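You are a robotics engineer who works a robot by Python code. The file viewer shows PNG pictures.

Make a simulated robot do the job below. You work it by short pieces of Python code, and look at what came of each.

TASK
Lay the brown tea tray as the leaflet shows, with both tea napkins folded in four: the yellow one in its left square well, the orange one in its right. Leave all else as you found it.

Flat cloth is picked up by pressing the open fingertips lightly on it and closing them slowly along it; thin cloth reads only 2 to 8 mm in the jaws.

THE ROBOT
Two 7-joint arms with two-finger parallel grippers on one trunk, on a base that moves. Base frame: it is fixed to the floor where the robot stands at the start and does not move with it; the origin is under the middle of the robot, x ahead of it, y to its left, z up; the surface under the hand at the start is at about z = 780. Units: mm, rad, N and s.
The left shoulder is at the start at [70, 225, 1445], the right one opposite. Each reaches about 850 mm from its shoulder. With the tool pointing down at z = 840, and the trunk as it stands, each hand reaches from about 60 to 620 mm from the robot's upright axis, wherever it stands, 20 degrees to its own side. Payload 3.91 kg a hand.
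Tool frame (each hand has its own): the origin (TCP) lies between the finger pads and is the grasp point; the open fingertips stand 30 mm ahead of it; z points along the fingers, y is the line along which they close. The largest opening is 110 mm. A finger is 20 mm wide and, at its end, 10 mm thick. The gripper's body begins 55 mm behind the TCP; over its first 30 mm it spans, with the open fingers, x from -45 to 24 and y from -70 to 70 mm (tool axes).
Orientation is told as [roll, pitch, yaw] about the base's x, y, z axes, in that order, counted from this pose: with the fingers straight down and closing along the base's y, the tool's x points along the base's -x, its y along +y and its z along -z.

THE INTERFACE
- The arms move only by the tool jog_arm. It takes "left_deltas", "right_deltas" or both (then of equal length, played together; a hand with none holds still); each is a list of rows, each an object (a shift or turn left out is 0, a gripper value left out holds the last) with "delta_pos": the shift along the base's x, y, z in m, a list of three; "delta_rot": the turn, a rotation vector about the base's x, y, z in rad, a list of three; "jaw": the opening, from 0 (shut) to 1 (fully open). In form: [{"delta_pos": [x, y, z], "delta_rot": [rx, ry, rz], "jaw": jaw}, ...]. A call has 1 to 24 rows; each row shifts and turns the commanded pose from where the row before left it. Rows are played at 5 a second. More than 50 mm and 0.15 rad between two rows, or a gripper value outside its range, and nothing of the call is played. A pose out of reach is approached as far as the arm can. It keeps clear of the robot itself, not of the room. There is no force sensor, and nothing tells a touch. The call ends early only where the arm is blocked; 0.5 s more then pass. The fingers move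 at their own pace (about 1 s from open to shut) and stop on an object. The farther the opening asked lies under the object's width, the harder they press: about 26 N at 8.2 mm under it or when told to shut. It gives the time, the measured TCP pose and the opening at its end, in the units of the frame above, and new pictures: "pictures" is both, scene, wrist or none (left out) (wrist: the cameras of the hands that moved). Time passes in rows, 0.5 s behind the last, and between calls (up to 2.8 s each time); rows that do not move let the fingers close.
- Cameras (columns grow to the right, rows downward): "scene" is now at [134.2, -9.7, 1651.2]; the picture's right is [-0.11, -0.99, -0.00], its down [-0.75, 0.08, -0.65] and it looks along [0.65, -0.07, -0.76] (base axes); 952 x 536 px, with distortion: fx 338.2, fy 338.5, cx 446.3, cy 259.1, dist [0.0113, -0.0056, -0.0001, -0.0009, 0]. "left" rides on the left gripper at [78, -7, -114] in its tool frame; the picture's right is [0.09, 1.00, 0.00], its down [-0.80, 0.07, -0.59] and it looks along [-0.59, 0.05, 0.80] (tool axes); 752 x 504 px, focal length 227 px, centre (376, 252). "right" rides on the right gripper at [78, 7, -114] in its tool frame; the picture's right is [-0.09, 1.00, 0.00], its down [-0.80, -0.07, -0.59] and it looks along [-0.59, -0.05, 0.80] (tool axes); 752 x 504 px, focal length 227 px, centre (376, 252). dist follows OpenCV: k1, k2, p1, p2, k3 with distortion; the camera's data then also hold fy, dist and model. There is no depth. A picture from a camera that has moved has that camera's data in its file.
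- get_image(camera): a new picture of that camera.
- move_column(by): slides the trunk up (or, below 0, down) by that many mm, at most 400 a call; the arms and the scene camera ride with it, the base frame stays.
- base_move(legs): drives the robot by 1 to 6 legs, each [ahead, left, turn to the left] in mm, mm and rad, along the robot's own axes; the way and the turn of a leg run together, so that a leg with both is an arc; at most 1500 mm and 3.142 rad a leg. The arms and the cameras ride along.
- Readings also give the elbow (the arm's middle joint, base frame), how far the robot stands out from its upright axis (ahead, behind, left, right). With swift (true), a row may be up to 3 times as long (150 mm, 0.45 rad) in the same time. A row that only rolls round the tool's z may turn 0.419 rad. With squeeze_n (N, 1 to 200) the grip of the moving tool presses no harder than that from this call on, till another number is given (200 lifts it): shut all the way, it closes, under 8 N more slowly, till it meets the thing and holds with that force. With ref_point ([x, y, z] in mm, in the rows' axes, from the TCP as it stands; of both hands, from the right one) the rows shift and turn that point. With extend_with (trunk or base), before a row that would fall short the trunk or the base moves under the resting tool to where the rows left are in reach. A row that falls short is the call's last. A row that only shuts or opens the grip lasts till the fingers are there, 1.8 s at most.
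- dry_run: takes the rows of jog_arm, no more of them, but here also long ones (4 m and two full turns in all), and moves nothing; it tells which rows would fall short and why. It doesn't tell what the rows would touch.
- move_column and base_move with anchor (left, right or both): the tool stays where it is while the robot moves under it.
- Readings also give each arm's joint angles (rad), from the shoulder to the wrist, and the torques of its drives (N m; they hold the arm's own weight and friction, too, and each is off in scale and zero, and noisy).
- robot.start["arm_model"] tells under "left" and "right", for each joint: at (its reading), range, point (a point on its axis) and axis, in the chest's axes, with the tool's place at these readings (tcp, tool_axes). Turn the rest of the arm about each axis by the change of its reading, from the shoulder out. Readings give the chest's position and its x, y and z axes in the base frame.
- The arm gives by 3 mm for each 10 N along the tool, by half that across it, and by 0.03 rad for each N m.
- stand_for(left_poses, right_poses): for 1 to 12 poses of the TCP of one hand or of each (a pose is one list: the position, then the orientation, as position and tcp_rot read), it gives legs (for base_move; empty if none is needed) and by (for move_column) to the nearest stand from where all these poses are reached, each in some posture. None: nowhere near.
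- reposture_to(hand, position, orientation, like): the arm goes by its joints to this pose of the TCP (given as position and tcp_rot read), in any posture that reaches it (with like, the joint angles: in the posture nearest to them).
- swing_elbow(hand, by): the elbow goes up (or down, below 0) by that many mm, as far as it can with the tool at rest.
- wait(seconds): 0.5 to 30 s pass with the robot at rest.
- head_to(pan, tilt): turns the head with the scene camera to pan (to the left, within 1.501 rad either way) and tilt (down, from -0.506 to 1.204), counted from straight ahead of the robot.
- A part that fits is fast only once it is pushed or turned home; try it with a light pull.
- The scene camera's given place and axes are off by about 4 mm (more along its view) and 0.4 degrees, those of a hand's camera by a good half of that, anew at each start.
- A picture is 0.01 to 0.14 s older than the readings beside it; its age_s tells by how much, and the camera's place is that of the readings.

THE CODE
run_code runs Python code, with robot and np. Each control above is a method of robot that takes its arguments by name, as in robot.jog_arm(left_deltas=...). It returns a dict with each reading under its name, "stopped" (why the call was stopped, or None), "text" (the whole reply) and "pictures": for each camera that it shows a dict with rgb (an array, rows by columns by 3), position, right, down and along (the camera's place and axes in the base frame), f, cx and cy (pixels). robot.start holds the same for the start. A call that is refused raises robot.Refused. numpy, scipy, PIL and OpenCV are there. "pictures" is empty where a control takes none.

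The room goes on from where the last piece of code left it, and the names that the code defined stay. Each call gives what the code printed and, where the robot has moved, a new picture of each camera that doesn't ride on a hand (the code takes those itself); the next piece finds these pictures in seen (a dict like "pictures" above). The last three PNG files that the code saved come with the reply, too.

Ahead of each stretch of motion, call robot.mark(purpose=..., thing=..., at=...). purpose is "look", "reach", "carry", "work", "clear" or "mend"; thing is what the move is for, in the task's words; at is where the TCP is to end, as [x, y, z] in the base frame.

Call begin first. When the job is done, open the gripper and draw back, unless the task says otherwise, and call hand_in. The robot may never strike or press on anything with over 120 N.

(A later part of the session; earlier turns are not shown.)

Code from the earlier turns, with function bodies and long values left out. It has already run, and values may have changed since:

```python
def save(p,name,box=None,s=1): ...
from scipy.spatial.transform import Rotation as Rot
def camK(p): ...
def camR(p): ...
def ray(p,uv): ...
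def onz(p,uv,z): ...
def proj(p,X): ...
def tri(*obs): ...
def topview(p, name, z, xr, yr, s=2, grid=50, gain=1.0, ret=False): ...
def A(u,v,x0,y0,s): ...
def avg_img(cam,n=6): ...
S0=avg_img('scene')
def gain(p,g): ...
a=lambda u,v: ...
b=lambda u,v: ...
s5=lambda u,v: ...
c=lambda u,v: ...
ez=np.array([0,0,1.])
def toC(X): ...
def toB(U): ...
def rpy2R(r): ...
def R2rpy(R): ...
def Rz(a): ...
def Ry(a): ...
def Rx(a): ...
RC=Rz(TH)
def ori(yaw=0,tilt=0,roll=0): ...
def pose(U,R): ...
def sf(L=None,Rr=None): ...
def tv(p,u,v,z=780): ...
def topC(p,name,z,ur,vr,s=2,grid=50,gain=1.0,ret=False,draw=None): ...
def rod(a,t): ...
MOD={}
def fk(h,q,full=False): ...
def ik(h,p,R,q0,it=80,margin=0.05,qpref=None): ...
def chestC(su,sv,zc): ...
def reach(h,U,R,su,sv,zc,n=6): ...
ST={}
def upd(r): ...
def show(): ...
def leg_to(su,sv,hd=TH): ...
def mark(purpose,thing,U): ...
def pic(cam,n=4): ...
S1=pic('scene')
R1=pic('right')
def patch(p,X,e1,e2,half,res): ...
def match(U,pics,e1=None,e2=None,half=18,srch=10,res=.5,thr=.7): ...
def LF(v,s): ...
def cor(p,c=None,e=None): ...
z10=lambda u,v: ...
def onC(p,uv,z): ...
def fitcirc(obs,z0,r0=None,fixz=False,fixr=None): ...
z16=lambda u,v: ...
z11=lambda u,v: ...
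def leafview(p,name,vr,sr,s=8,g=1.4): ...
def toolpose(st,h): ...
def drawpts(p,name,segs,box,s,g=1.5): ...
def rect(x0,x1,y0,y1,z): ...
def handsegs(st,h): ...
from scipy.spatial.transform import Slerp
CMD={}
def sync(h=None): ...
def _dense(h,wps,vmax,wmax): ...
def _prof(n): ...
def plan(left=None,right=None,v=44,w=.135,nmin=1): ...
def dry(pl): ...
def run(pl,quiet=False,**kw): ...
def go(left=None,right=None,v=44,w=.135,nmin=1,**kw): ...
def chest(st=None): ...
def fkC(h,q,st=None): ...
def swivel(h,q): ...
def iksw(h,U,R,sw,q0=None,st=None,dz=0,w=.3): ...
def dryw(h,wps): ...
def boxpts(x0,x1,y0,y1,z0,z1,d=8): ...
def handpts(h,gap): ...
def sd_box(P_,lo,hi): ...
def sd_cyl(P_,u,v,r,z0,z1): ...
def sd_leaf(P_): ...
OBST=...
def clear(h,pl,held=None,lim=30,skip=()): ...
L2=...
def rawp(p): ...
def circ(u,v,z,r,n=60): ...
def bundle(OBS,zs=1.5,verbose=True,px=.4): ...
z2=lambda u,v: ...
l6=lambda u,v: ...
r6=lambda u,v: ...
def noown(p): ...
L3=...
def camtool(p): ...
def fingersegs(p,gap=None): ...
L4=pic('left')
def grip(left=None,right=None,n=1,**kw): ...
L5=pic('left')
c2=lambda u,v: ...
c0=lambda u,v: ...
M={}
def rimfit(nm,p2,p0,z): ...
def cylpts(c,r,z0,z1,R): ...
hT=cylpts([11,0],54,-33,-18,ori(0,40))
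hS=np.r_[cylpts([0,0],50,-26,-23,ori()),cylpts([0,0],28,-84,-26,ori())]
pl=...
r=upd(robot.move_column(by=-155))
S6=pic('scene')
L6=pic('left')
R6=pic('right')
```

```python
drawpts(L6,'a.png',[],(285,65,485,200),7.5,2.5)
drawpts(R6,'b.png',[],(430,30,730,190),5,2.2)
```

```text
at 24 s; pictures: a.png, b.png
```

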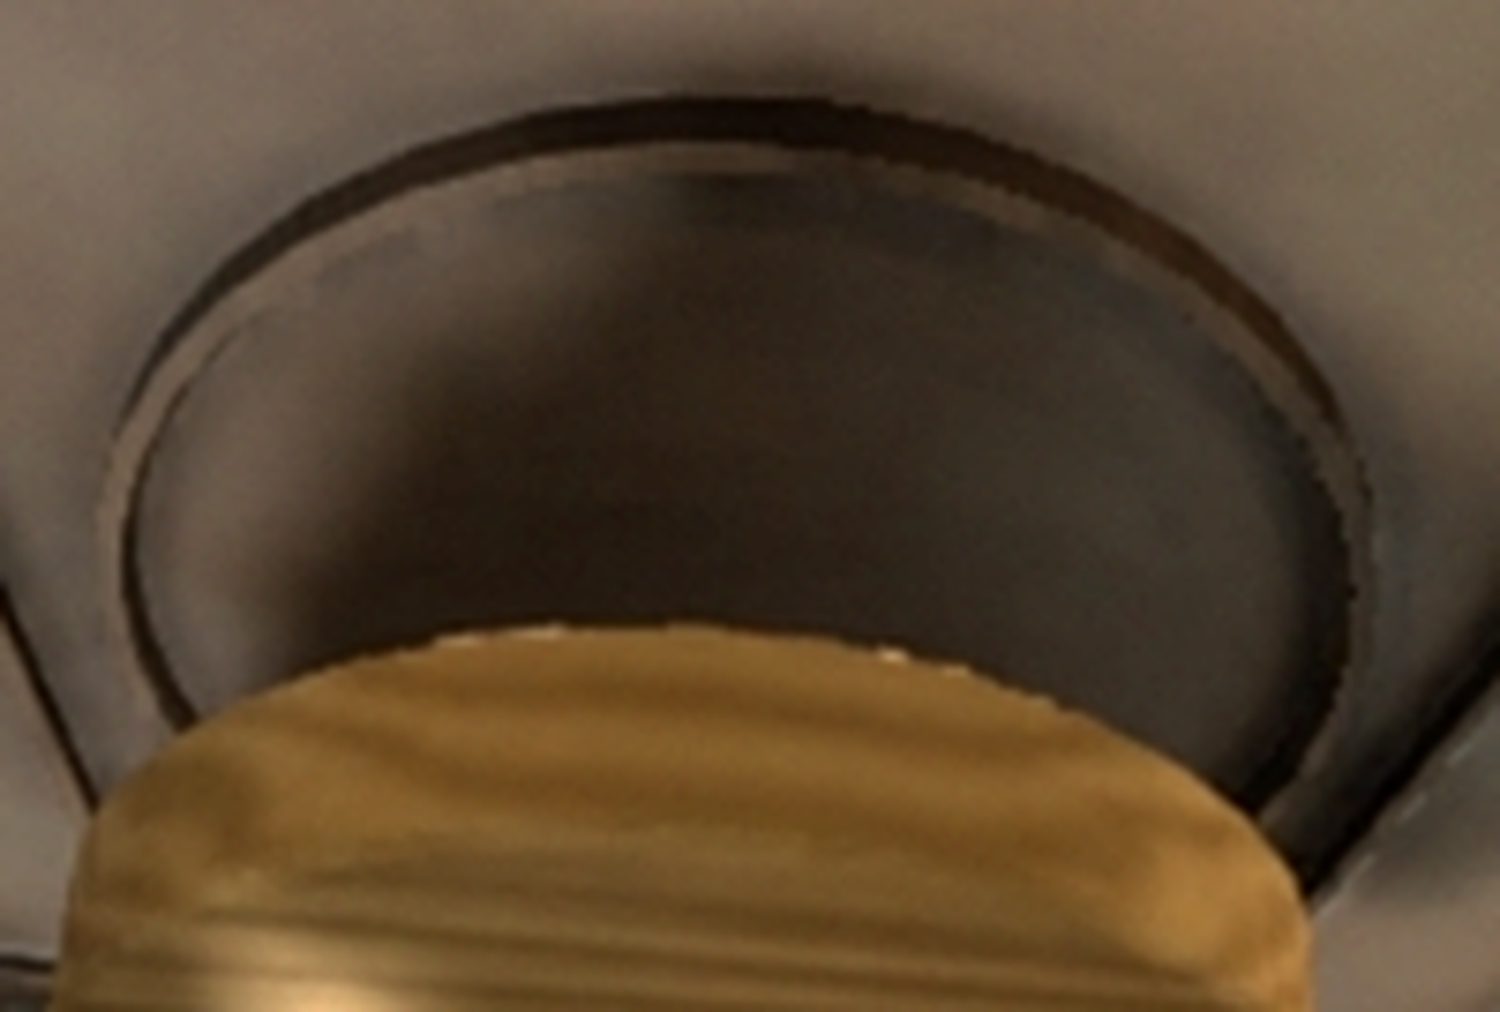

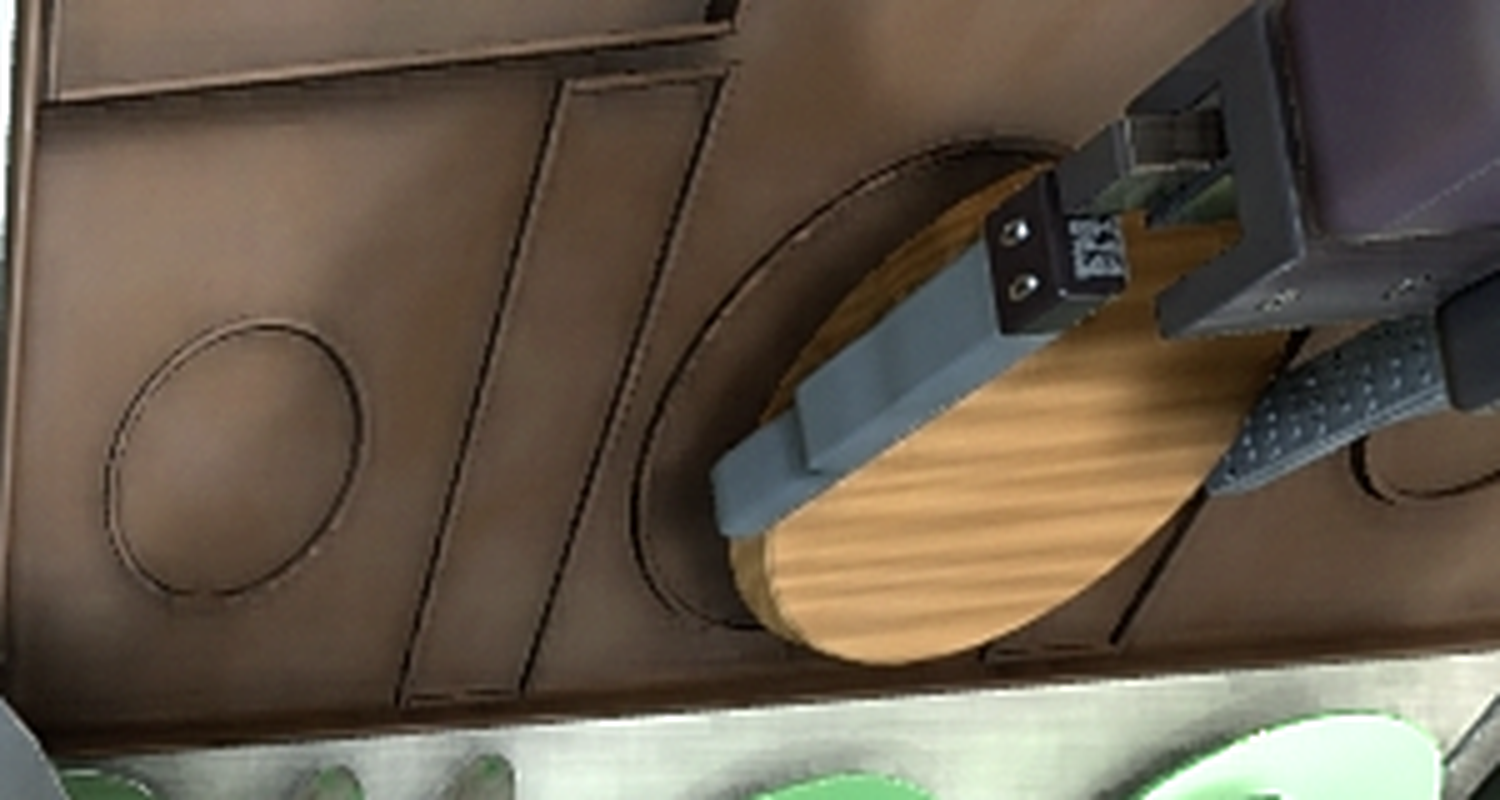

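```python
g7=lambda u,v:A(u,v,285,65,7.5); g5=lambda u,v:A(u,v,430,30,5); g3=lambda u,v:A(u,v,180,20,3.6)
rin=[g7(*x) for x in [(172,730),(132,650),(120,550),(140,455),(185,380),(330,270),(550,190),(735,173),(950,200),(1190,315),(1310,450),(1348,540),(1352,620),(1325,730),(1265,825)]]
rob=[g7(*x) for x in [(135,385),(230,255),(370,162),(550,110),(750,95),(950,128),(1130,205),(1260,305),(1335,415)]]
rot=[g7(*x) for x in [(145,385),(240,280),(380,200),(550,155),(735,141),(940,168),(1110,232),(1240,320),(1335,430),(1372,540),(100,550)]]
for z in [783,785,787,789]: print(z,fitcirc([(L6,rin)],z,fixz=True),fitcirc([(L6,rot)],z,fixz=True),fitcirc([(L6,rob)],z-3,fixz=True))
rr=[g5(*x) for x in [(1040,150),(960,147),(850,190),(740,280),(665,390),(635,500),(650,580),(700,620)]]
print(fitcirc([(L6,rot),(R6,rr)],786))
tb=[g7(*x) for x in [(100,808),(200,720),(350,660),(520,627),(700,624),(880,650),(1050,703),(1200,785),(1295,880)]]
tt=[g3(*x) for x in [(440,722),(520,763),(620,790),(730,800),(840,793),(930,770),(990,735),(400,660)]]
for z in [819,821,823]: print(z,fitcirc([(L6,tb)],z,fixz=True),fitcirc([(L6,tt)],z+15,fixz=True))
print(fitcirc([(L6,tb)],821,fixr=54.2),fitcirc([(L6,tt)],836,fixr=54.2))
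tr=[g5(*x) for x in [(775,560),(800,625),(870,660),(960,650),(1060,605),(1150,535),(1230,445),(1290,350)]]
print(fitcirc([(L6,tt),(R6,tr)],836))
# slot corners: left and right cameras
for a_,b_ in [((315,622),(403,703)),((1072,688),(1117,648))]:
    X,e=tri((cor(L6),g3(*a_)),(cor(R6),g5(*b_))); print(toC(X),e)
```

```text
783 (array([552.5, 326. , 783. ,  61. ]), 0.29) (array([551.3, 325.7, 783. ,  62.4]), 0.11) (array([549.4, 325.2, 780. ,  61.1]), 0.08)
785 (array([549.7, 325.8, 785. ,  59.9]), 0.29) (array([548.5, 325.5, 785. ,  61.2]), 0.11) (array([546.7, 325.1, 782. ,  60. ]), 0.08)
787 (array([546.9, 325.6, 787. ,  58.8]), 0.28) (array([545.8, 325.4, 787. ,  60.1]), 0.11) (array([544. , 324.9, 784. ,  58.9]), 0.07)
789 (array([544.1, 325.5, 789. ,  57.7]), 0.28) (array([543. , 325.2, 789. ,  59. ]), 0.11) (array([541.4, 324.8, 786. ,  57.9]), 0.07)
(array([544.6, 324.5, 786.8,  59.5]), 1.67)
819 (array([549.3, 323.4, 819. ,  57. ]), 0.2) (array([548.1, 323.2, 834. ,  56.4]), 0.33)
821 (array([545.2, 323.2, 821. ,  55.5]), 0.2) (array([543. , 323. , 836. ,  54.5]), 0.32)
823 (array([541.1, 323. , 823. ,  53.9]), 0.19) (array([538. , 322.7, 838. ,  52.6]), 0.31)
(array([541.8, 323.1, 822.7,  54.2]), 0.19) (array([542.3, 322.9, 836.3,  54.2]), 0.32)
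(array([542.6, 321.2, 836.6,  52.9]), 1.36)
[613.41213791 214.20242543 787.2       ] [array([-1. , -1.1]), array([0.6, 0.6])]
[614.58404877 433.71845361 787.1       ] [array([-1.2, -1.3]), array([1.7, 0.2])]
at 24 s; pictures: none, as the robot has not moved
```

```python
mark('carry','trivet into its ring',[534,324,818])
U=CMD['left'][0]
go(left=[(U+[2,2,-22],),(U+[2,2,-36.5],)],v=10)
L7=pic('left')
drawpts(L7,'a.png',fingersegs(L7),(240,90,520,280),5,2.2)
print(toC(camtool(L7)[0]))
```

```text
err {'left': (array([-1.8, -0.5,  1.9]), array([-0.09, -0.06,  0.04]))}
left C [532.5 323.7 819.8] z [ 0.645 -0.003 -0.764] y [-0.001  1.    -0.005] gap 107.7 q [ 0.37  0.83 -1.65  2.02  0.87 -1.04  0.84] elb [ 327.  630. 1086.]
right C [ 561.3    2.1 1042.8] z [ 0.004 -0.001 -1.   ] y [-0.004  1.    -0.001] gap 97.6 q [ 2.18  0.82 -2.21  2.22 -1.19  0.22  2.87] elb [ 430. -239. 1404.]
base [175.7 195.3   0. ] -0.1 chest z 1291.5 t 24.9 stopped None
[534.63951149 323.96649946 818.32808162]
at 25 s; pictures: scene, a.png
```

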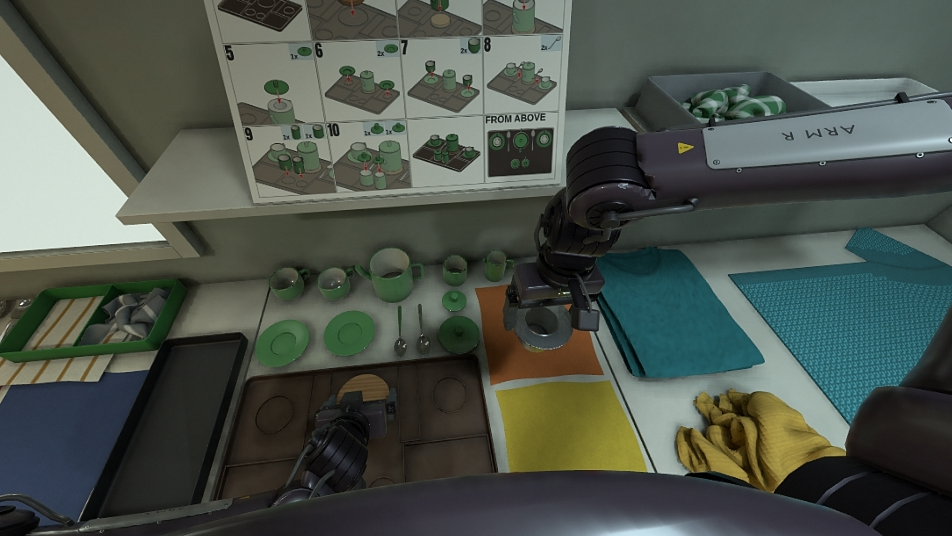

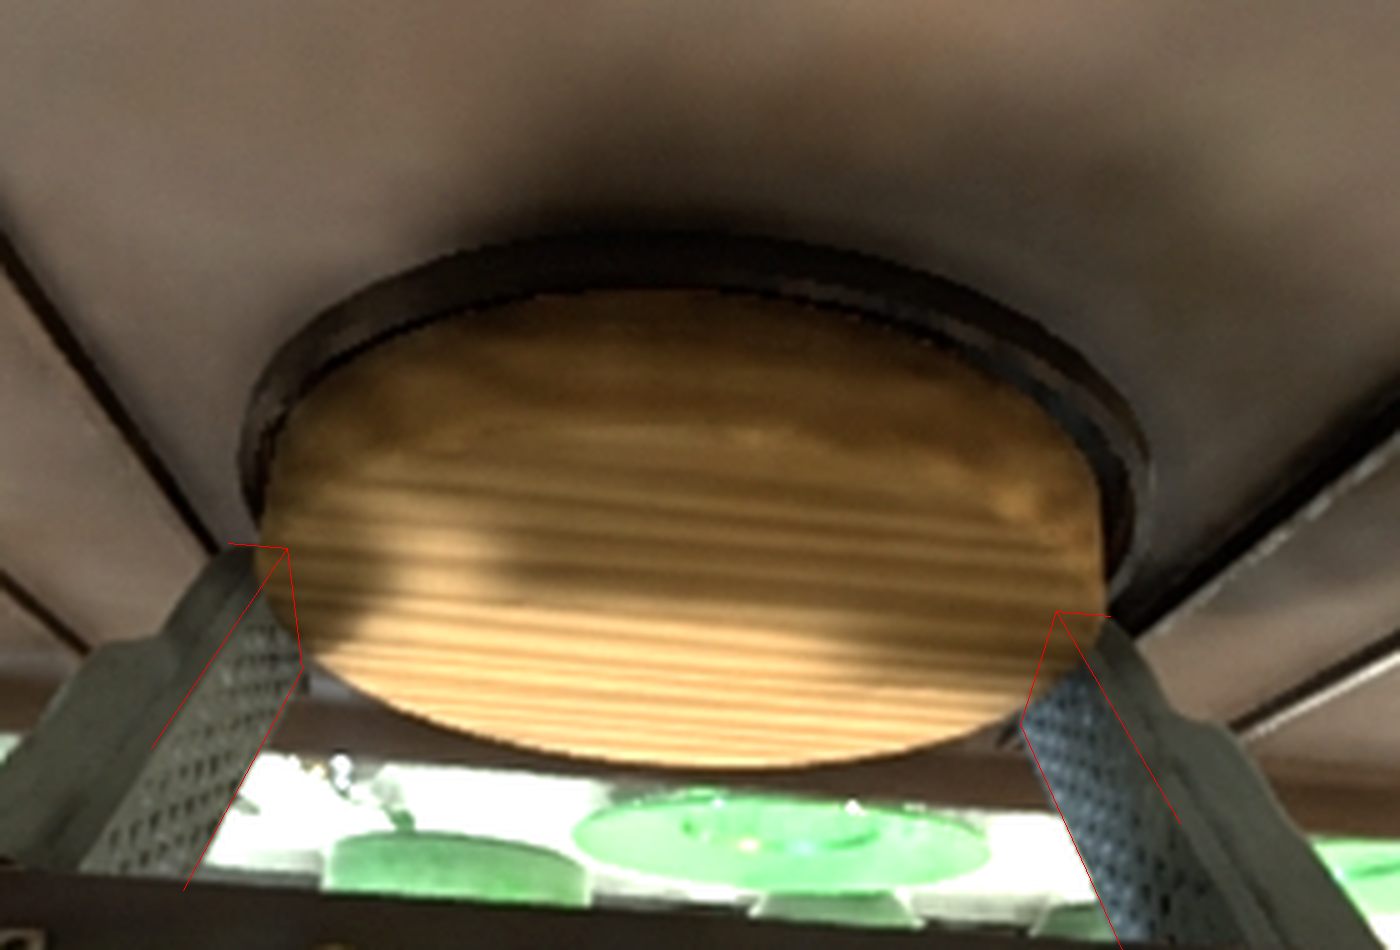

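```python
mark('clear','trivet',[528,324,850])
grip(left=110)
OBST['pot']=lambda P_:sd_cyl(P_,828,255,50,780,886)
OBST['cupL']=lambda P_:sd_cyl(P_,844,516,35,780,838);OBST['cupR']=lambda P_:sd_cyl(P_,834,404,35,780,838)
OBST['sugar']=lambda P_:sd_cyl(P_,840,97,30,780,840);OBST['cream']=lambda P_:sd_cyl(P_,837,-7,26,780,855)
def tcp_at(C,R,ahead=20):
    "TCP so that the pad point 'ahead' mm along the fingers lies at C"
    return np.array(C,float)-ahead*(RC.T@R)[:,2]
for ps,tl_ in [(-35,15),(-35,22),(-45,15)]:
    Rg=ori(ps,tl_);Rp=ori(ps+90,tl_); g=tcp_at([828,255,872],Rg); p_=tcp_at([544,325,892],Rp)
    dryw('left',[([530,324,860],ori(0,38)),([680,300,930],ori(ps*.7,20)),(g+[0,0,35],Rg),(g,Rg),(g+[0,0,20],Rg),([720,280,925],ori(ps+25,tl_)),(p_+[0,0,25],Rp),(p_,Rp)])
    for U,R in [(g,Rg),(p_,Rp)]:
        for sw in [0,30,60]:
            q,e=iksw('left',U,R,sw); print('   ',sw,q.round(2),round(e,1),round(swivel('left',q)))
```

```text
gaps 109.7 97.6 None
left hand would fall short: row 7, 8 (row 7: joint 5, 7 at its end (1 is at the shoulder); short by 116.0 mm and 0.698 rad; another posture of the arm reaches the last pose; with extend_with the robot looks for a place from which the rows are in reach)
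    0 [ 0.62 -0.15 -0.11  1.02 -0.33 -1.41 -0.1 ] 0.0 0
    30 [ 0.82  0.02 -0.35  0.81 -1.01 -1.15  0.67] 0.0 30
    60 [ 1.    0.11 -0.77  0.72 -1.16 -0.78  1.04] 0.0 60
    0 [-0.16  0.07 -0.33  2.1  -0.7  -1.94  1.95] 0.0 0
    30 [ 0.12  0.49 -0.87  2.12  0.47 -1.92  1.4 ] 0.0 30
    60 [ 0.38  0.59 -1.2   2.08  0.97 -1.99  1.17] 1.0 44
left hand would fall short: row 7, 8 (row 7: joint 5, 7 at its end (1 is at the shoulder); short by 121.0 mm and 0.75 rad; another posture of the arm reaches the last pose; with extend_with the robot looks for a place from which the rows are in reach)
    0 [ 0.54 -0.13 -0.09  1.12 -0.44 -1.31 -0.03] 0.0 0
    30 [ 0.73  0.09 -0.39  0.98 -0.98 -1.04  0.69] 0.0 30
    60 [ 0.93  0.24 -0.85  0.94 -1.07 -0.68  1.09] 0.0 60
    0 [-0.11  0.12 -0.41  2.08 -0.85 -1.99  2.18] 0.2 4
    30 [ 0.13  0.5  -0.88  2.12  0.14 -1.92  1.72] 0.0 30
    60 [ 0.5   0.61 -1.37  2.08  0.87 -1.99  1.38] 0.7 50
left hand would fall short: row 7, 8 (row 7: joint 5, 7 at its end (1 is at the shoulder); short by 96.0 mm and 0.576 rad; another posture of the arm reaches the last pose; with extend_with the robot looks for a place from which the rows are in reach)
    0 [ 0.66 -0.15 -0.05  0.97 -0.47 -1.41 -0.19] 0.0 0
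    30 [ 0.85  0.01 -0.31  0.75 -1.04 -1.14  0.49] 0.0 30
    60 [ 1.02  0.1  -0.73  0.66 -1.18 -0.77  0.82] 0.0 60
    0 [-0.18  0.08 -0.31  2.13 -0.73 -1.89  1.8 ] 0.0 0
    30 [ 0.09  0.51 -0.86  2.14  0.49 -1.87  1.21] 0.0 30
    60 [ 0.5   0.62 -1.36  2.08  1.2  -1.99  0.91] 0.5 51
at 26 s; pictures: scene
```

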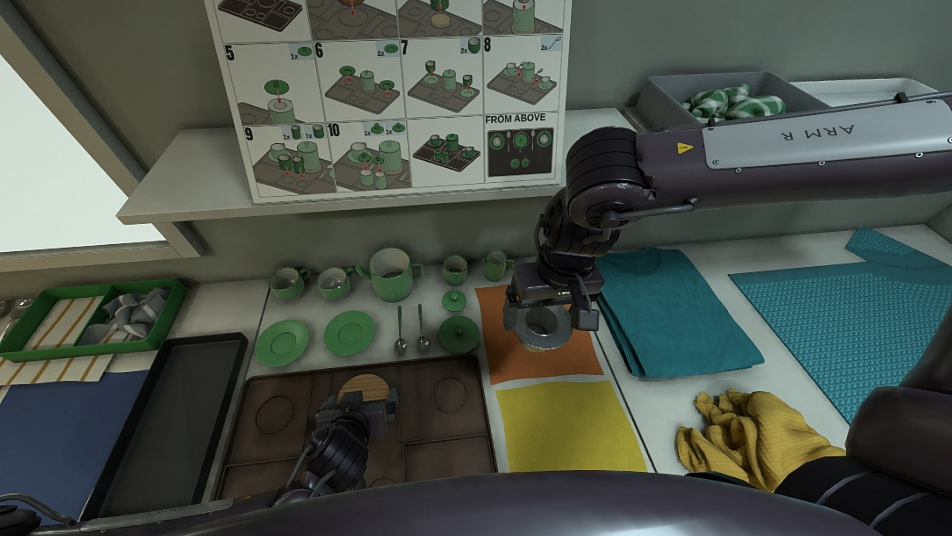

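```python
for ps,tl_ in [(-35,8),(-40,5),(-35,15)]:
    Rg=ori(ps,tl_);Rp=ori(ps+90,tl_); g=tcp_at([828,255,872],Rg); p_=tcp_at([544,325,892],Rp)
    for pre in [[([680,300,930],ori(ps*.7,20))],[([640,320,930],ori(-15,0))]]:
      for mid in [[([740,270,925],ori(ps+90,tl_))],[([640,300,930],ori(ps,tl_+10)),([560,320,935],ori(ps+10,25))],[([680,290,930],ori(ps+45,tl_))]]:
        print(ps,tl_,pre[0][0],mid[0][0],end=' : ')
        dryw('left',[([530,324,860],ori(0,38))]+pre+[(g+[0,0,35],Rg),(g,Rg),(g+[0,0,20],Rg)]+mid+[(p_+[0,0,25],Rp),(p_,Rp)])
```

```text
-35 8 [680, 300, 930] [740, 270, 925] : every row is in reach
-35 8 [680, 300, 930] [640, 300, 930] : every row is in reach
-35 8 [680, 300, 930] [680, 290, 930] : left hand would fall short: row 7, 8 (row 7: joint 5, 7 at its end (1 is at the shoulder); short by 118.0 mm and 0.663 rad; another posture of the arm reaches the last pose; with extend_with the robot looks for a place from which the rows are in reach)
-35 8 [640, 320, 930] [740, 270, 925] : left hand would fall short: row 6, 7, 8 (row 6: joint 5, 7 at its end (1 is at the shoulder); short by 19.0 mm and 0.297 rad; another posture of the arm reaches the last pose; with extend_with the robot looks for a place from which the rows are in reach)
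-35 8 [640, 320, 930] [640, 300, 930] : left hand would fall short: row 8, 9 (row 8: joint 5, 7 at its end (1 is at the shoulder); short by 12.0 mm and 0.908 rad; another posture of the arm reaches the last pose; with extend_with the robot looks for a place from which the rows are in reach)
-35 8 [640, 320, 930] [680, 290, 930] : left hand would fall short: row 7, 8 (row 7: joint 5, 7 at its end (1 is at the shoulder); short by 118.0 mm and 0.663 rad; another posture of the arm reaches the last pose; with extend_with the robot looks for a place from which the rows are in reach)
-40 5 [680, 300, 930] [740, 270, 925] : left hand would fall short: row 6, 7, 8 (row 6: joint 5, 7 at its end (1 is at the shoulder); short by 13.0 mm and 0.209 rad; another posture of the arm reaches the last pose; with extend_with the robot looks for a place from which the rows are in reach)
-40 5 [680, 300, 930] [640, 300, 930] : every row is in reach
-40 5 [680, 300, 930] [680, 290, 930] : left hand would fall short: row 7, 8 (row 7: joint 5, 7 at its end (1 is at the shoulder); short by 104.0 mm and 0.576 rad; another posture of the arm reaches the last pose; with extend_with the robot looks for a place from which the rows are in reach)
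-40 5 [640, 320, 930] [740, 270, 925] : left hand would fall short: row 6, 7, 8 (row 6: joint 5, 7 at its end (1 is at the shoulder); short by 13.0 mm and 0.209 rad; another posture of the arm reaches the last pose; with extend_with the robot looks for a place from which the rows are in reach)
-40 5 [640, 320, 930] [640, 300, 930] : left hand would fall short: row 8, 9 (row 8: joint 5, 7 at its end (1 is at the shoulder); short by 11.0 mm and 0.803 rad; another posture of the arm reaches the last pose; with extend_with the robot looks for a place from which the rows are in reach)
-40 5 [640, 320, 930] [680, 290, 930] : left hand would fall short: row 7, 8 (row 7: joint 5, 7 at its end (1 is at the shoulder); short by 103.0 mm and 0.576 rad; another posture of the arm reaches the last pose; with extend_with the robot looks for a place from which the rows are in reach)
-35 15 [680, 300, 930] [740, 270, 925] : left hand would fall short: row 6, 7, 8 (row 6: joint 5, 7 at its end (1 is at the shoulder); short by 20.0 mm and 0.349 rad; another posture of the arm reaches the last pose; with extend_with the robot looks for a place from which the rows are in reach)
-35 15 [680, 300, 930] [640, 300, 930] : left hand would fall short: row 8, 9 (row 8: joint 5, 7 at its end (1 is at the shoulder); short by 13.0 mm and 0.925 rad; another posture of the arm reaches the last pose; with extend_with the robot looks for a place from which the rows are in reach)
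-35 15 [680, 300, 930] [680, 290, 930] : left hand would fall short: row 7, 8 (row 7: joint 5, 7 at its end (1 is at the shoulder); short by 125.0 mm and 0.698 rad; another posture of the arm reaches the last pose; with extend_with the robot looks for a place from which the rows are in reach)
-35 15 [640, 320, 930] [740, 270, 925] : left hand would fall short: row 6, 7, 8 (row 6: joint 5, 7 at its end (1 is at the shoulder); short by 20.0 mm and 0.349 rad; another posture of the arm reaches the last pose; with extend_with the robot looks for a place from which the rows are in reach)
-35 15 [640, 320, 930] [640, 300, 930] : left hand would fall short: row 8, 9 (row 8: joint 5, 7 at its end (1 is at the shoulder); short by 13.0 mm and 0.925 rad; another posture of the arm reaches the last pose; with extend_with the robot looks for a place from which the rows are in reach)
-35 15 [640, 320, 930] [680, 290, 930] : left hand would fall short: row 7, 8 (row 7: joint 5, 7 at its end (1 is at the shoulder); short by 125.0 mm and 0.698 rad; another posture of the arm reaches the last pose; with extend_with the robot looks for a place from which the rows are in reach)
at 26 s; pictures: scene
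```

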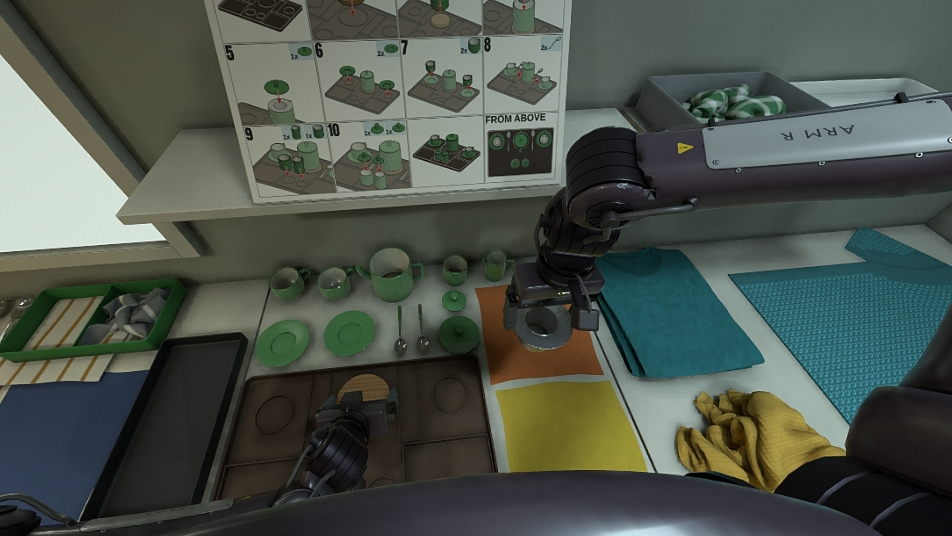

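```python
def simulate(h,q,P_,RR,st,par,sub=4):
    c,Rc=chest(st); m=MOD[h]; lo,hi=m['rng'][:,0],m['rng'][:,1]; mid=(lo+hi)/2; q=np.array(q,float); out=[q.copy()]; errs=[0]
    n=len(P_); t=np.linspace(0,n-1,(n-1)*sub+1)[1:]; Pp=np.stack([np.interp(t,np.arange(n),P_[:,k]) for k in range(3)],1); Rs=Slerp(np.arange(n),RR)(t).as_matrix()
    kc,kl,mg,W,qp=par['kc'],par['kl'],par['mg'],np.array(par.get('W',np.ones(7))),par.get('qp',mid)
    for i,(U,R) in enumerate(zip(Pp,Rs)):
        p=Rc.T@(toB(U)-c); Rr=Rc.T@R
        for it in range(3):
            pp,R_,pts,axs=fk(h,q,True); e=np.r_[(p-pp)/300,Rot.from_matrix(Rr@R_.T).as_rotvec()]; J=np.r_[np.cross(axs,pp-pts).T/300,axs.T]
            w=W.copy()
            for rep in range(3):
                Ji=(w[:,None]*J.T)@np.linalg.inv(J@(w[:,None]*J.T)+1e-4*np.eye(6)); dq=Ji@e
                if it==0:
                    z=(kc*(qp-q)+kl*(np.maximum(0,lo+mg-q)-np.maximum(0,q-hi+mg)))*w/sub; dq+=z-Ji@(J@z)
                bad=((q+dq>hi)|(q+dq<lo))&(w>1e-3)
                if not bad.any(): break
                w[bad]=1e-4
            q=np.clip(q+np.clip(dq,-.3,.3),lo,hi)
        if (i+1)%sub==0: out.append(q.copy()); errs.append(np.linalg.norm(e)*300)
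    return np.array(out),np.array(errs)
def planfrom(h,U,R,wps,**kw):
    old=CMD[h]; CMD[h]=[np.array(U,float),R,1.]; pl=plan(**{h:wps},**kw); CMD[h]=old; return pl[h]
DATA=[('left',S1['st'],planfrom('left',[591.5,356.8,998.8],ori(),[([612,385,1040],ori(0,22)),([622,460,1170],ori(0,52)),([640,495,1240],ori(0,58)),([680,488,1262],ori(0,55)),([722,480,1262],ori(0,42))]),L2['st']),
 ('right',S1['st'],planfrom('right',[549.6,-82.9,1345.6],ori(13.5),[([665,-104,1338],ori()),([755,-106,1322],ori())],nmin=14),L2['st']),
 ('left',L2['st'],planfrom('left',[722,480,1262],ori(0,42),[([738,482,1237],ori(0,40))],nmin=5),L3['st']),
 ('left',L3['st'],planfrom('left',[738,482,1237],ori(0,40),[([773.5,481.5,1231.5],)],nmin=6),L4['st']),
 ('left',L5['st'],planfrom('left',[767,485,1261],ori(0,41),[([700,550,1262],ori(0,46)),([615,615,1245],ori(0,50)),([585,585,1160],ori(0,43)),([550,420,1060],ori(0,40)),([532,324,1012],ori(0,40))]),L6['st']),
 ('right',L5['st'],planfrom('right',[756,-105,1310],ori(),[([640,-104,1312],),([585,-80,1290],),([560,0,1200],)],nmin=16),L6['st']),
 ('left',L6['st'],planfrom('left',[532.3,322.2,854.4],ori(0,40),[([534.3,324.2,818],)],nmin=5),L7['st'])]
def test(par):
    o=[]
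    for h,s0,d,s1 in DATA:
        Q,E=simulate(h,s0[h+'_joint angles'],d['P'],d['R'],s0,par,2); o.append(round(swivel(h,Q[-1])-swivel(h,s1[h+'_joint angles']),1))
    return o
print([(round(swivel(h,s0[h+'_joint angles'])),round(swivel(h,s1[h+'_joint angles']))) for h,s0,d,s1 in DATA])
for par in [dict(kc=0,kl=0,mg=.3),dict(kc=0,kl=.5,mg=.3),dict(kc=.03,kl=.5,mg=.3),dict(kc=.1,kl=.5,mg=.3),dict(kc=.1,kl=0,mg=.3),dict(kc=0,kl=1,mg=.2)]:
    print(par,test(par))
```

```text
[(-5, 67), (118, 143), (67, 74), (74, 71), (74, 59), (141, 122), (59, 58)]
{'kc': 0, 'kl': 0, 'mg': 0.3} [np.float64(0.8), np.float64(2.2), np.float64(-7.4), np.float64(-0.2), np.float64(-0.9), np.float64(3.8), np.float64(0.9)]
{'kc': 0, 'kl': 0.5, 'mg': 0.3} [np.float64(-0.3), np.float64(0.4), np.float64(-1.5), np.float64(2.6), np.float64(-0.0), np.float64(2.7), np.float64(0.9)]
{'kc': 0.03, 'kl': 0.5, 'mg': 0.3} [np.float64(-0.4), np.float64(-5.4), np.float64(-1.4), np.float64(1.4), np.float64(-4.3), np.float64(-3.8), np.float64(-3.5)]
{'kc': 0.1, 'kl': 0.5, 'mg': 0.3} [np.float64(0.1), np.float64(-8.0), np.float64(-1.3), np.float64(-0.6), np.float64(-11.7), np.float64(-15.1), np.float64(-12.4)]
{'kc': 0.1, 'kl': 0, 'mg': 0.3} [np.float64(0.1), np.float64(-8.0), np.float64(-5.0), np.float64(-3.0), np.float64(-11.8), np.float64(-15.1), np.float64(-12.4)]
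{'kc': 0, 'kl': 1, 'mg': 0.2} [np.float64(-0.3), np.float64(-0.0), np.float64(-1.2), np.float64(1.1), np.float64(-0.5), np.float64(4.7), np.float64(0.9)]
at 26 s; pictures: none, as the robot has not moved
```

```python
PAR=dict(kc=0,kl=.7,mg=.25)
def armcheck(h,d,q0=None,st=None,verbose=True,lim=45):
    st=st or ST; Q,E=simulate(h,st[h+'_joint angles'] if q0 is None else q0,d['P'],d['R'],st,PAR,2)
    best={}
    for i,q in enumerate(Q):
        p,R,pts=fkC(h,q,st); t=np.linspace(0,1,8)[:,None]
        for nm,W,r in [('fore',pts[3]+(pts[4]-pts[3])*t,52),('j5',pts[4]+(pts[5]-pts[4])*t,52),('elbow',pts[3][None],65)]:
            for o,f in OBST.items():
                m=f(W).min()-r
                if m<best.get((nm,o),(lim,))[0]: best[(nm,o)]=(round(float(m)),i)
    rg=MOD[h]['rng']; mg=np.minimum(Q-rg[:,0],rg[:,1]-Q).min(0)
    if verbose: print(h,'maxerr %.1f'%E.max(),'margins',mg.round(2),'maxstep %.2f'%np.abs(np.diff(Q,axis=0)).max(),'swivel',[round(swivel(h,q)) for q in Q[::max(1,len(Q)//8)]],'end',Q[-1].round(2),sorted(best.items(),key=lambda x:x[1][0])[:3])
    return Q,E,best
def chain(h,segs,q0=None,U=None,R=None,st=None):
    q=q0 if q0 is not None else ST[h+'_joint angles']; U=CMD[h][0] if U is None else U; R=CMD[h][1] if R is None else R
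    for wps in segs:
        d=planfrom(h,U,R,wps); Q,E,b_=armcheck(h,d,q,st); q=Q[-1];U=d['P'][-1];R=d['R'][-1].as_matrix()
    return q
for sw in [None,20]:
  q0=ST['left_joint angles'] if sw is None else iksw('left',CMD['left'][0],CMD['left'][1],sw)[0]
  for ps,tl_ in [(-35,8),(-35,15)]:
    print('---',sw,ps,tl_)
    Rg=ori(ps,tl_);Rp=ori(ps+90,tl_); g=tcp_at([828,255,872],Rg); p_=tcp_at([544,325,892],Rp)
    chain('left',[[([530,324,860],ori(0,38)),([680,300,930],ori(ps*.7,20)),(g+[0,0,35],Rg),(g,Rg)],[(g+[0,0,20],Rg),([640,300,930],ori(ps,tl_+10)),([560,320,935],ori(ps+10,25)),(p_+[0,0,25],Rp),(p_,Rp)]],q0)
```

```text
--- None -35 8
left maxerr 1.1 margins [0.98 0.18 0.91 0.27 0.42 0.34 1.91] maxstep 0.77 swivel [58, 58, 58, 50, 24, 2, -10, -10, -6, 1, 10, 14, 16] end [ 0.83 -0.1  -0.18  0.73 -0.75 -1.39  0.34] [(('j5', 'shelf'), (13, 10)), (('fore', 'shelf'), (19, 10)), (('j5', 'leaflet'), (34, 8))]
left maxerr 0.0 margins [0.82 0.02 2.31 0.24 0.29 0.02 1.3 ] maxstep 0.27 swivel [16, 7, -11, -23, -23, -12, -8, -7, -6, -6, -5] end [-0.18  0.01 -0.26  2.11 -0.51 -1.93  1.7 ] [(('j5', 'shelf'), (18, 4)), (('fore', 'shelf'), (30, 2)), (('j5', 'wall'), (35, 1))]
--- None -35 15
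left maxerr 0.8 margins [0.98 0.19 0.91 0.27 0.42 0.37 1.91] maxstep 0.75 swivel [58, 58, 58, 51, 25, 3, -9, -10, -5, 1, 9, 13, 15] end [ 0.72 -0.06 -0.19  0.9  -0.79 -1.31  0.38] [(('j5', 'shelf'), (17, 9)), (('fore', 'shelf'), (26, 10)), (('j5', 'leaflet'), (35, 8))]
left maxerr 0.0 margins [0.84 0.01 2.22 0.24 0.18 0.01 1.07] maxstep 0.25 swivel [15, 7, -9, -24, -21, -9, -4, -3, -2, -2, 1] end [-0.15  0.09 -0.35  2.11 -0.65 -1.94  1.93] [(('j5', 'shelf'), (25, 3)), (('fore', 'shelf'), (37, 2)), (('j5', 'leaflet'), (44, 4))]
--- 20 -35 8
left maxerr 0.1 margins [0.82 0.21 1.7  0.28 0.61 0.37 2.71] maxstep 0.38 swivel [20, 20, 20, 22, 11, 2, -4, -5, -4, -4, -2, -2, -1] end [ 0.71 -0.19 -0.14  0.89 -0.09 -1.49 -0.29] [(('j5', 'shelf'), (13, 10)), (('fore', 'shelf'), (25, 10)), (('j5', 'leaflet'), (34, 8))]
left maxerr 0.0 margins [0.75 0.21 1.96 0.2  1.15 0.04 1.7 ] maxstep 0.26 swivel [-1, -3, -7, -11, -10, 1, 10, 15, 17, 18, 18] end [-0.05  0.33 -0.6   2.12  0.31 -1.91  1.31] [(('j5', 'shelf'), (18, 4)), (('j5', 'wall'), (35, 1)), (('fore', 'shelf'), (35, 2))]
--- 20 -35 15
left maxerr 0.1 margins [0.82 0.21 1.71 0.29 0.61 0.4  2.69] maxstep 0.39 swivel [20, 20, 20, 23, 12, 2, -3, -6, -6, -5, -5, -5, -4] end [ 0.61 -0.18 -0.1   1.04 -0.11 -1.42 -0.31] [(('j5', 'shelf'), (17, 9)), (('fore', 'shelf'), (33, 10)), (('j5', 'leaflet'), (35, 8))]
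left maxerr 0.0 margins [0.73 0.17 1.8  0.2  1.18 0.05 1.52] maxstep 0.24 swivel [-4, -6, -11, -16, -9, 7, 18, 23, 25, 26, 25] end [ 0.05  0.45 -0.77  2.12  0.29 -1.91  1.48] [(('j5', 'shelf'), (25, 3)), (('fore', 'shelf'), (44, 2)), (('j5', 'leaflet'), (44, 4))]
at 26 s; pictures: none, as the robot has not moved
```

```python
def jointpath(h,qa,qb,n=12,gap=110,st=None):
    Q=qa+(qb-qa)*np.linspace(0,1,n+1)[:,None]; F=[fkC(h,q,st) for q in Q]
    return dict(P=np.array([f[0] for f in F]),R=Rot.from_matrix([f[1] for f in F]),j=np.full(n+1,gap/110),Q=Q)
d=planfrom('left',CMD['left'][0],CMD['left'][1],[([530,324,865],ori(0,38))]); Q,E,_=armcheck('left',d); qa=Q[-1]
ps,tl_=-35,15
Rg=ori(ps,tl_);Rp=ori(ps+90,tl_); g=tcp_at([828,255,872],Rg); p_=tcp_at([544,325,892],Rp)
for U,R,sw in [([740,300,915],ori(-28,25),10),([770,290,920],ori(-32,22),10)]:
    qb,e=iksw('left',U,R,sw); jp=jointpath('left',qa,qb); print(qb.round(2),e,jp['P'].round()[::2].tolist()); clear('left',{'left':jp})
    chain('left',[[(g+[0,0,31],Rg),(g,Rg)],[(g+[-3,0,15],Rg),([700,290,908],ori(ps+10,tl_+3)),([600,315,925],ori(ps+45,18)),(p_+[0,0,20],Rp),(p_,Rp)]],qb,np.array(U,float),R)
print('jog only')
for mid in [[([600,330,885],ori(-5,40)),([730,300,915],ori(-25,30))],[([590,340,885],ori(0,25)),([730,300,915],ori(-25,25))],[([600,330,885],ori(-5,30)),([730,300,915],ori(-10,22))]]:
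    chain('left',[[([530,324,855],ori(0,39))]+mid+[(g+[0,0,31],Rg),(g,Rg)],[(g+[-3,0,15],Rg),([700,290,908],ori(ps+10,tl_+3)),([600,315,925],ori(ps+45,18)),(p_+[0,0,20],Rp),(p_,Rp)]])
```

```text
left maxerr 0.0 margins [1.52 1.23 0.91 0.34 0.58 0.84 2.16] maxstep 0.08 swivel [58, 58, 58] end [ 0.4   0.89 -1.6   2.18  0.82 -1.17  0.82] []
[ 0.35  0.05 -0.08  1.53 -1.17 -1.31  0.8 ] 2.8560461098526685e-13 [[530.0, 324.0, 865.0], [599.0, 279.0, 886.0], [661.0, 257.0, 912.0], [711.0, 256.0, 933.0], [743.0, 270.0, 943.0], [753.0, 288.0, 936.0], [740.0, 300.0, 915.0]]
left clearances [(('wrist', 'shelf'), (25.9, 10.1))]
left maxerr 0.0 margins [1.5  0.38 2.29 0.81 0.29 0.69 2.2 ] maxstep 0.24 swivel [10, 11, 13, 17, 21, 24] end [ 0.78 -0.01 -0.27  0.84 -0.94 -1.22  0.57] [(('j5', 'shelf'), (24, 3)), (('fore', 'shelf'), (24, 3))]
left maxerr 0.0 margins [0.98 0.24 2.27 0.37 0.16 0.   1.01] maxstep 0.22 swivel [24, 16, 0, -7, -8, -7, -7, -6, -4] end [-0.16  0.03 -0.29  2.1  -0.78 -1.96  1.99] [(('fore', 'shelf'), (34, 1)), (('j5', 'shelf'), (34, 1))]
[ 0.5   0.   -0.07  1.33 -1.2  -1.34  0.74] 1.9567851996743276e-13 [[530.0, 324.0, 865.0], [613.0, 286.0, 886.0], [687.0, 270.0, 913.0], [744.0, 274.0, 935.0], [778.0, 287.0, 945.0], [786.0, 297.0, 939.0], [770.0, 290.0, 920.0]]
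left clearances [(('finger', 'pot'), (15.7, 10.1)), (('wrist', 'shelf'), (17.6, 9.8))]
left maxerr 0.0 margins [1.65 0.38 2.29 0.81 0.26 0.66 2.26] maxstep 0.21 swivel [10, 12, 16, 21, 23] end [ 0.78 -0.01 -0.27  0.84 -0.94 -1.22  0.56] [(('fore', 'shelf'), (25, 2)), (('j5', 'shelf'), (25, 2))]
left maxerr 0.0 margins [0.98 0.25 2.27 0.37 0.17 0.   1.01] maxstep 0.22 swivel [23, 16, 0, -7, -8, -7, -6, -6, -4] end [-0.16  0.03 -0.29  2.1  -0.78 -1.96  1.99] [(('fore', 'shelf'), (35, 1)), (('j5', 'shelf'), (35, 1))]
jog only
left maxerr 0.1 margins [1.37 0.5  0.91 0.34 0.22 0.87 1.65] maxstep 0.52 swivel [58, 58, 59, 60, 59, 53, 48, 46, 45, 46, 52, 55, 55] end [ 0.98  0.1  -0.7   0.72 -1.15 -0.85  0.99] [(('fore', 'shelf'), (-15, 10)), (('j5', 'shelf'), (-15, 10)), (('fore', 'leaflet'), (6, 10))]
left maxerr 100.6 margins [1.02 0.5  1.03 0.44 0.   0.41 0.  ] maxstep 0.29 swivel [55, 49, 54, 67, 83, 86, 72, 44, 28] end [-0.13  0.26 -0.3   2.04 -1.42 -1.6   2.72] [(('fore', 'shelf'), (-9, 4)), (('j5', 'shelf'), (-9, 4)), (('fore', 'leaflet'), (8, 4))]
left maxerr 6.0 margins [0.97 0.31 0.91 0.32 0.56 0.58 1.86] maxstep 0.89 swivel [58, 58, 58, 45, 19, 10, 5, 2, 2, 4, 9, 12, 14] end [ 0.72 -0.06 -0.18  0.91 -0.77 -1.32  0.35] [(('j5', 'shelf'), (23, 10)), (('fore', 'shelf'), (31, 10))]
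left maxerr 0.0 margins [1.01 0.27 2.15 0.34 0.5  0.05 1.16] maxstep 0.23 swivel [14, 7, -3, -4, -2, 2, 3, 4, 5] end [-0.13  0.18 -0.42  2.12 -0.46 -1.92  1.84] [(('j5', 'shelf'), (38, 2)), (('fore', 'shelf'), (44, 1))]
left maxerr 2.3 margins [1.09 0.35 0.91 0.34 0.49 0.54 1.83] maxstep 0.89 swivel [58, 58, 59, 48, 30, 18, 12, 9, 9, 12, 16, 19, 21] end [ 0.77 -0.02 -0.25  0.86 -0.9  -1.25  0.52] [(('j5', 'shelf'), (23, 10)), (('fore', 'shelf'), (24, 10))]
left maxerr 0.0 margins [0.98 0.25 2.26 0.37 0.24 0.01 1.03] maxstep 0.23 swivel [21, 13, -1, -7, -7, -6, -5, -5, -3] end [-0.16  0.05 -0.31  2.1  -0.74 -1.95  1.97] [(('fore', 'shelf'), (37, 1)), (('j5', 'shelf'), (37, 1))]
at 26 s; pictures: none, as the robot has not moved
```

```python
mark('clear','trivet',[530,324,865])
go(left=[(CMD['left'][0]+[-1,0,12],),([530,324,865],ori(0,38))],v=22)
def swing(h,sw):
    q,e=iksw(h,CMD[h][0],CMD[h][1],sw); dz=fkC(h,q)[2][3][2]-fkC(h,np.array(ST[h+'_joint angles']))[2][3][2]
    r=upd(robot.swing_elbow(hand=h,by=float(dz))); print('swing',round(dz),r['stopped'],'swivel',round(swivel(h,ST[h+'_joint angles'])),'err',(toC(ST[h+'_position'])-CMD[h][0]).round(1)); show()
mark('reach','teapot',list(g))
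swing('left',15)
pl=plan(left=[([600,325,880],ori(-5,33)),([730,300,912],ori(-25,25)),(g+[-8,5,33],Rg)])
clear('left',pl); armcheck('left',pl['left']); dry(pl)
```

```text
err {'left': (array([-0.9, -0.4, -1.5]), array([0.23, 0.01, 0.17]))}
left C [529.1 323.6 863.5] z [ 0.615  0.005 -0.788] y [-0.003  1.     0.004] gap 110.1 q [ 0.42  0.88 -1.66  2.18  0.91 -1.17  0.76] elb [ 330.  642. 1102.]
right C [ 562.     1.2 1042.6] z [ 0.003 -0.001 -1.   ] y [-0.004  1.    -0.001] gap 97.6 q [ 2.18  0.82 -2.21  2.22 -1.19  0.22  2.87] elb [ 430. -239. 1404.]
base [175.7 195.3   0. ] -0.1 chest z 1291.1 t 26.9 stopped None
swing -68 None swivel 19 err [-1.5 -0.2 -0.1]
left C [528.5 323.8 864.9] z [ 0.615  0.004 -0.788] y [-0.001  1.     0.004] gap 110.1 q [-0.33  0.56 -0.87  2.18  0.91 -0.96  0.1 ] elb [ 174.  568. 1039.]
right C [5.6170e+02 6.0000e-01 1.0427e+03] z [ 0.003  0.001 -1.   ] y [-0.004  1.     0.001] gap 97.6 q [ 2.18  0.82 -2.21  2.22 -1.19  0.22  2.87] elb [ 430. -239. 1404.]
base [175.7 195.3   0. ] -0.1 chest z 1289.2 t 28.5 stopped None
left clearances [(('finger', 'pot'), (9.7, 9.0)), (('wrist', 'shelf'), (19.6, 9.0)), (('finger', 'wall'), (23.7, 9.0))]
left maxerr 0.0 margins [0.82 0.22 1.7  0.33 0.56 0.48 2.77] maxstep 0.35 swivel [19, 21, 20, 12, 3, -3, -7, -6, -4, -4] end [ 0.6  -0.18 -0.08  1.15 -0.28 -1.53 -0.17] [(('j5', 'shelf'), (20, 9)), (('fore', 'shelf'), (36, 9))]
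9 rows; every row is in reach
at 29 s; pictures: scene
```

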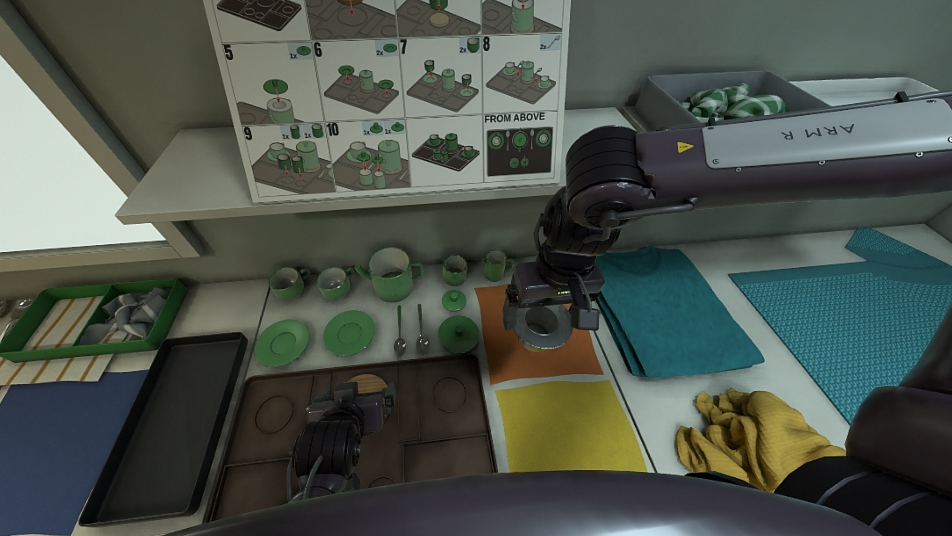

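```python
print('shelf bottom FL',tri((cor(L2),z2(1139,176)),(cor(S1),z10(140,1068))),toC(tri((cor(L2),z2(1139,176)),(cor(S1),z10(140,1068)))[0]))
def armsegs(st,h,p):
    q=np.array(st[h+'_joint angles']); c,Rc=chest(st); pp,R,pts,axs=fk(h,q,True); W=c+pts@Rc.T; AX=axs@Rc.T; L=[W[3:7]]
    t=np.linspace(0,2*np.pi,40)[:,None]
    for i in (4,5):
        v=W[i]-cor(p)['position']; v/=np.linalg.norm(v); e1=np.cross(v,ez); e1/=np.linalg.norm(e1); e2=np.cross(v,e1)
        L.append(W[i]+52*(np.cos(t)*e1+np.sin(t)*e2)); L.append(np.array([W[i]-52*AX[i],W[i]+52*AX[i]]))
    return L
drawpts(R1,'a.png',armsegs(R1['st'],'left',R1),(520,90,752,300),5,2.5)
drawpts(S6,'b.png',armsegs(S6['st'],'right',S6),(490,90,760,350),4,2.5)
```

```text
shelf bottom FL (array([ 782.7,  386.5, 1196.2]), [array([-0.2,  0.2]), array([-0.,  0.])]) [ 667.91361953  562.04353643 1196.2       ]
at 29 s; pictures: a.png, b.png
```

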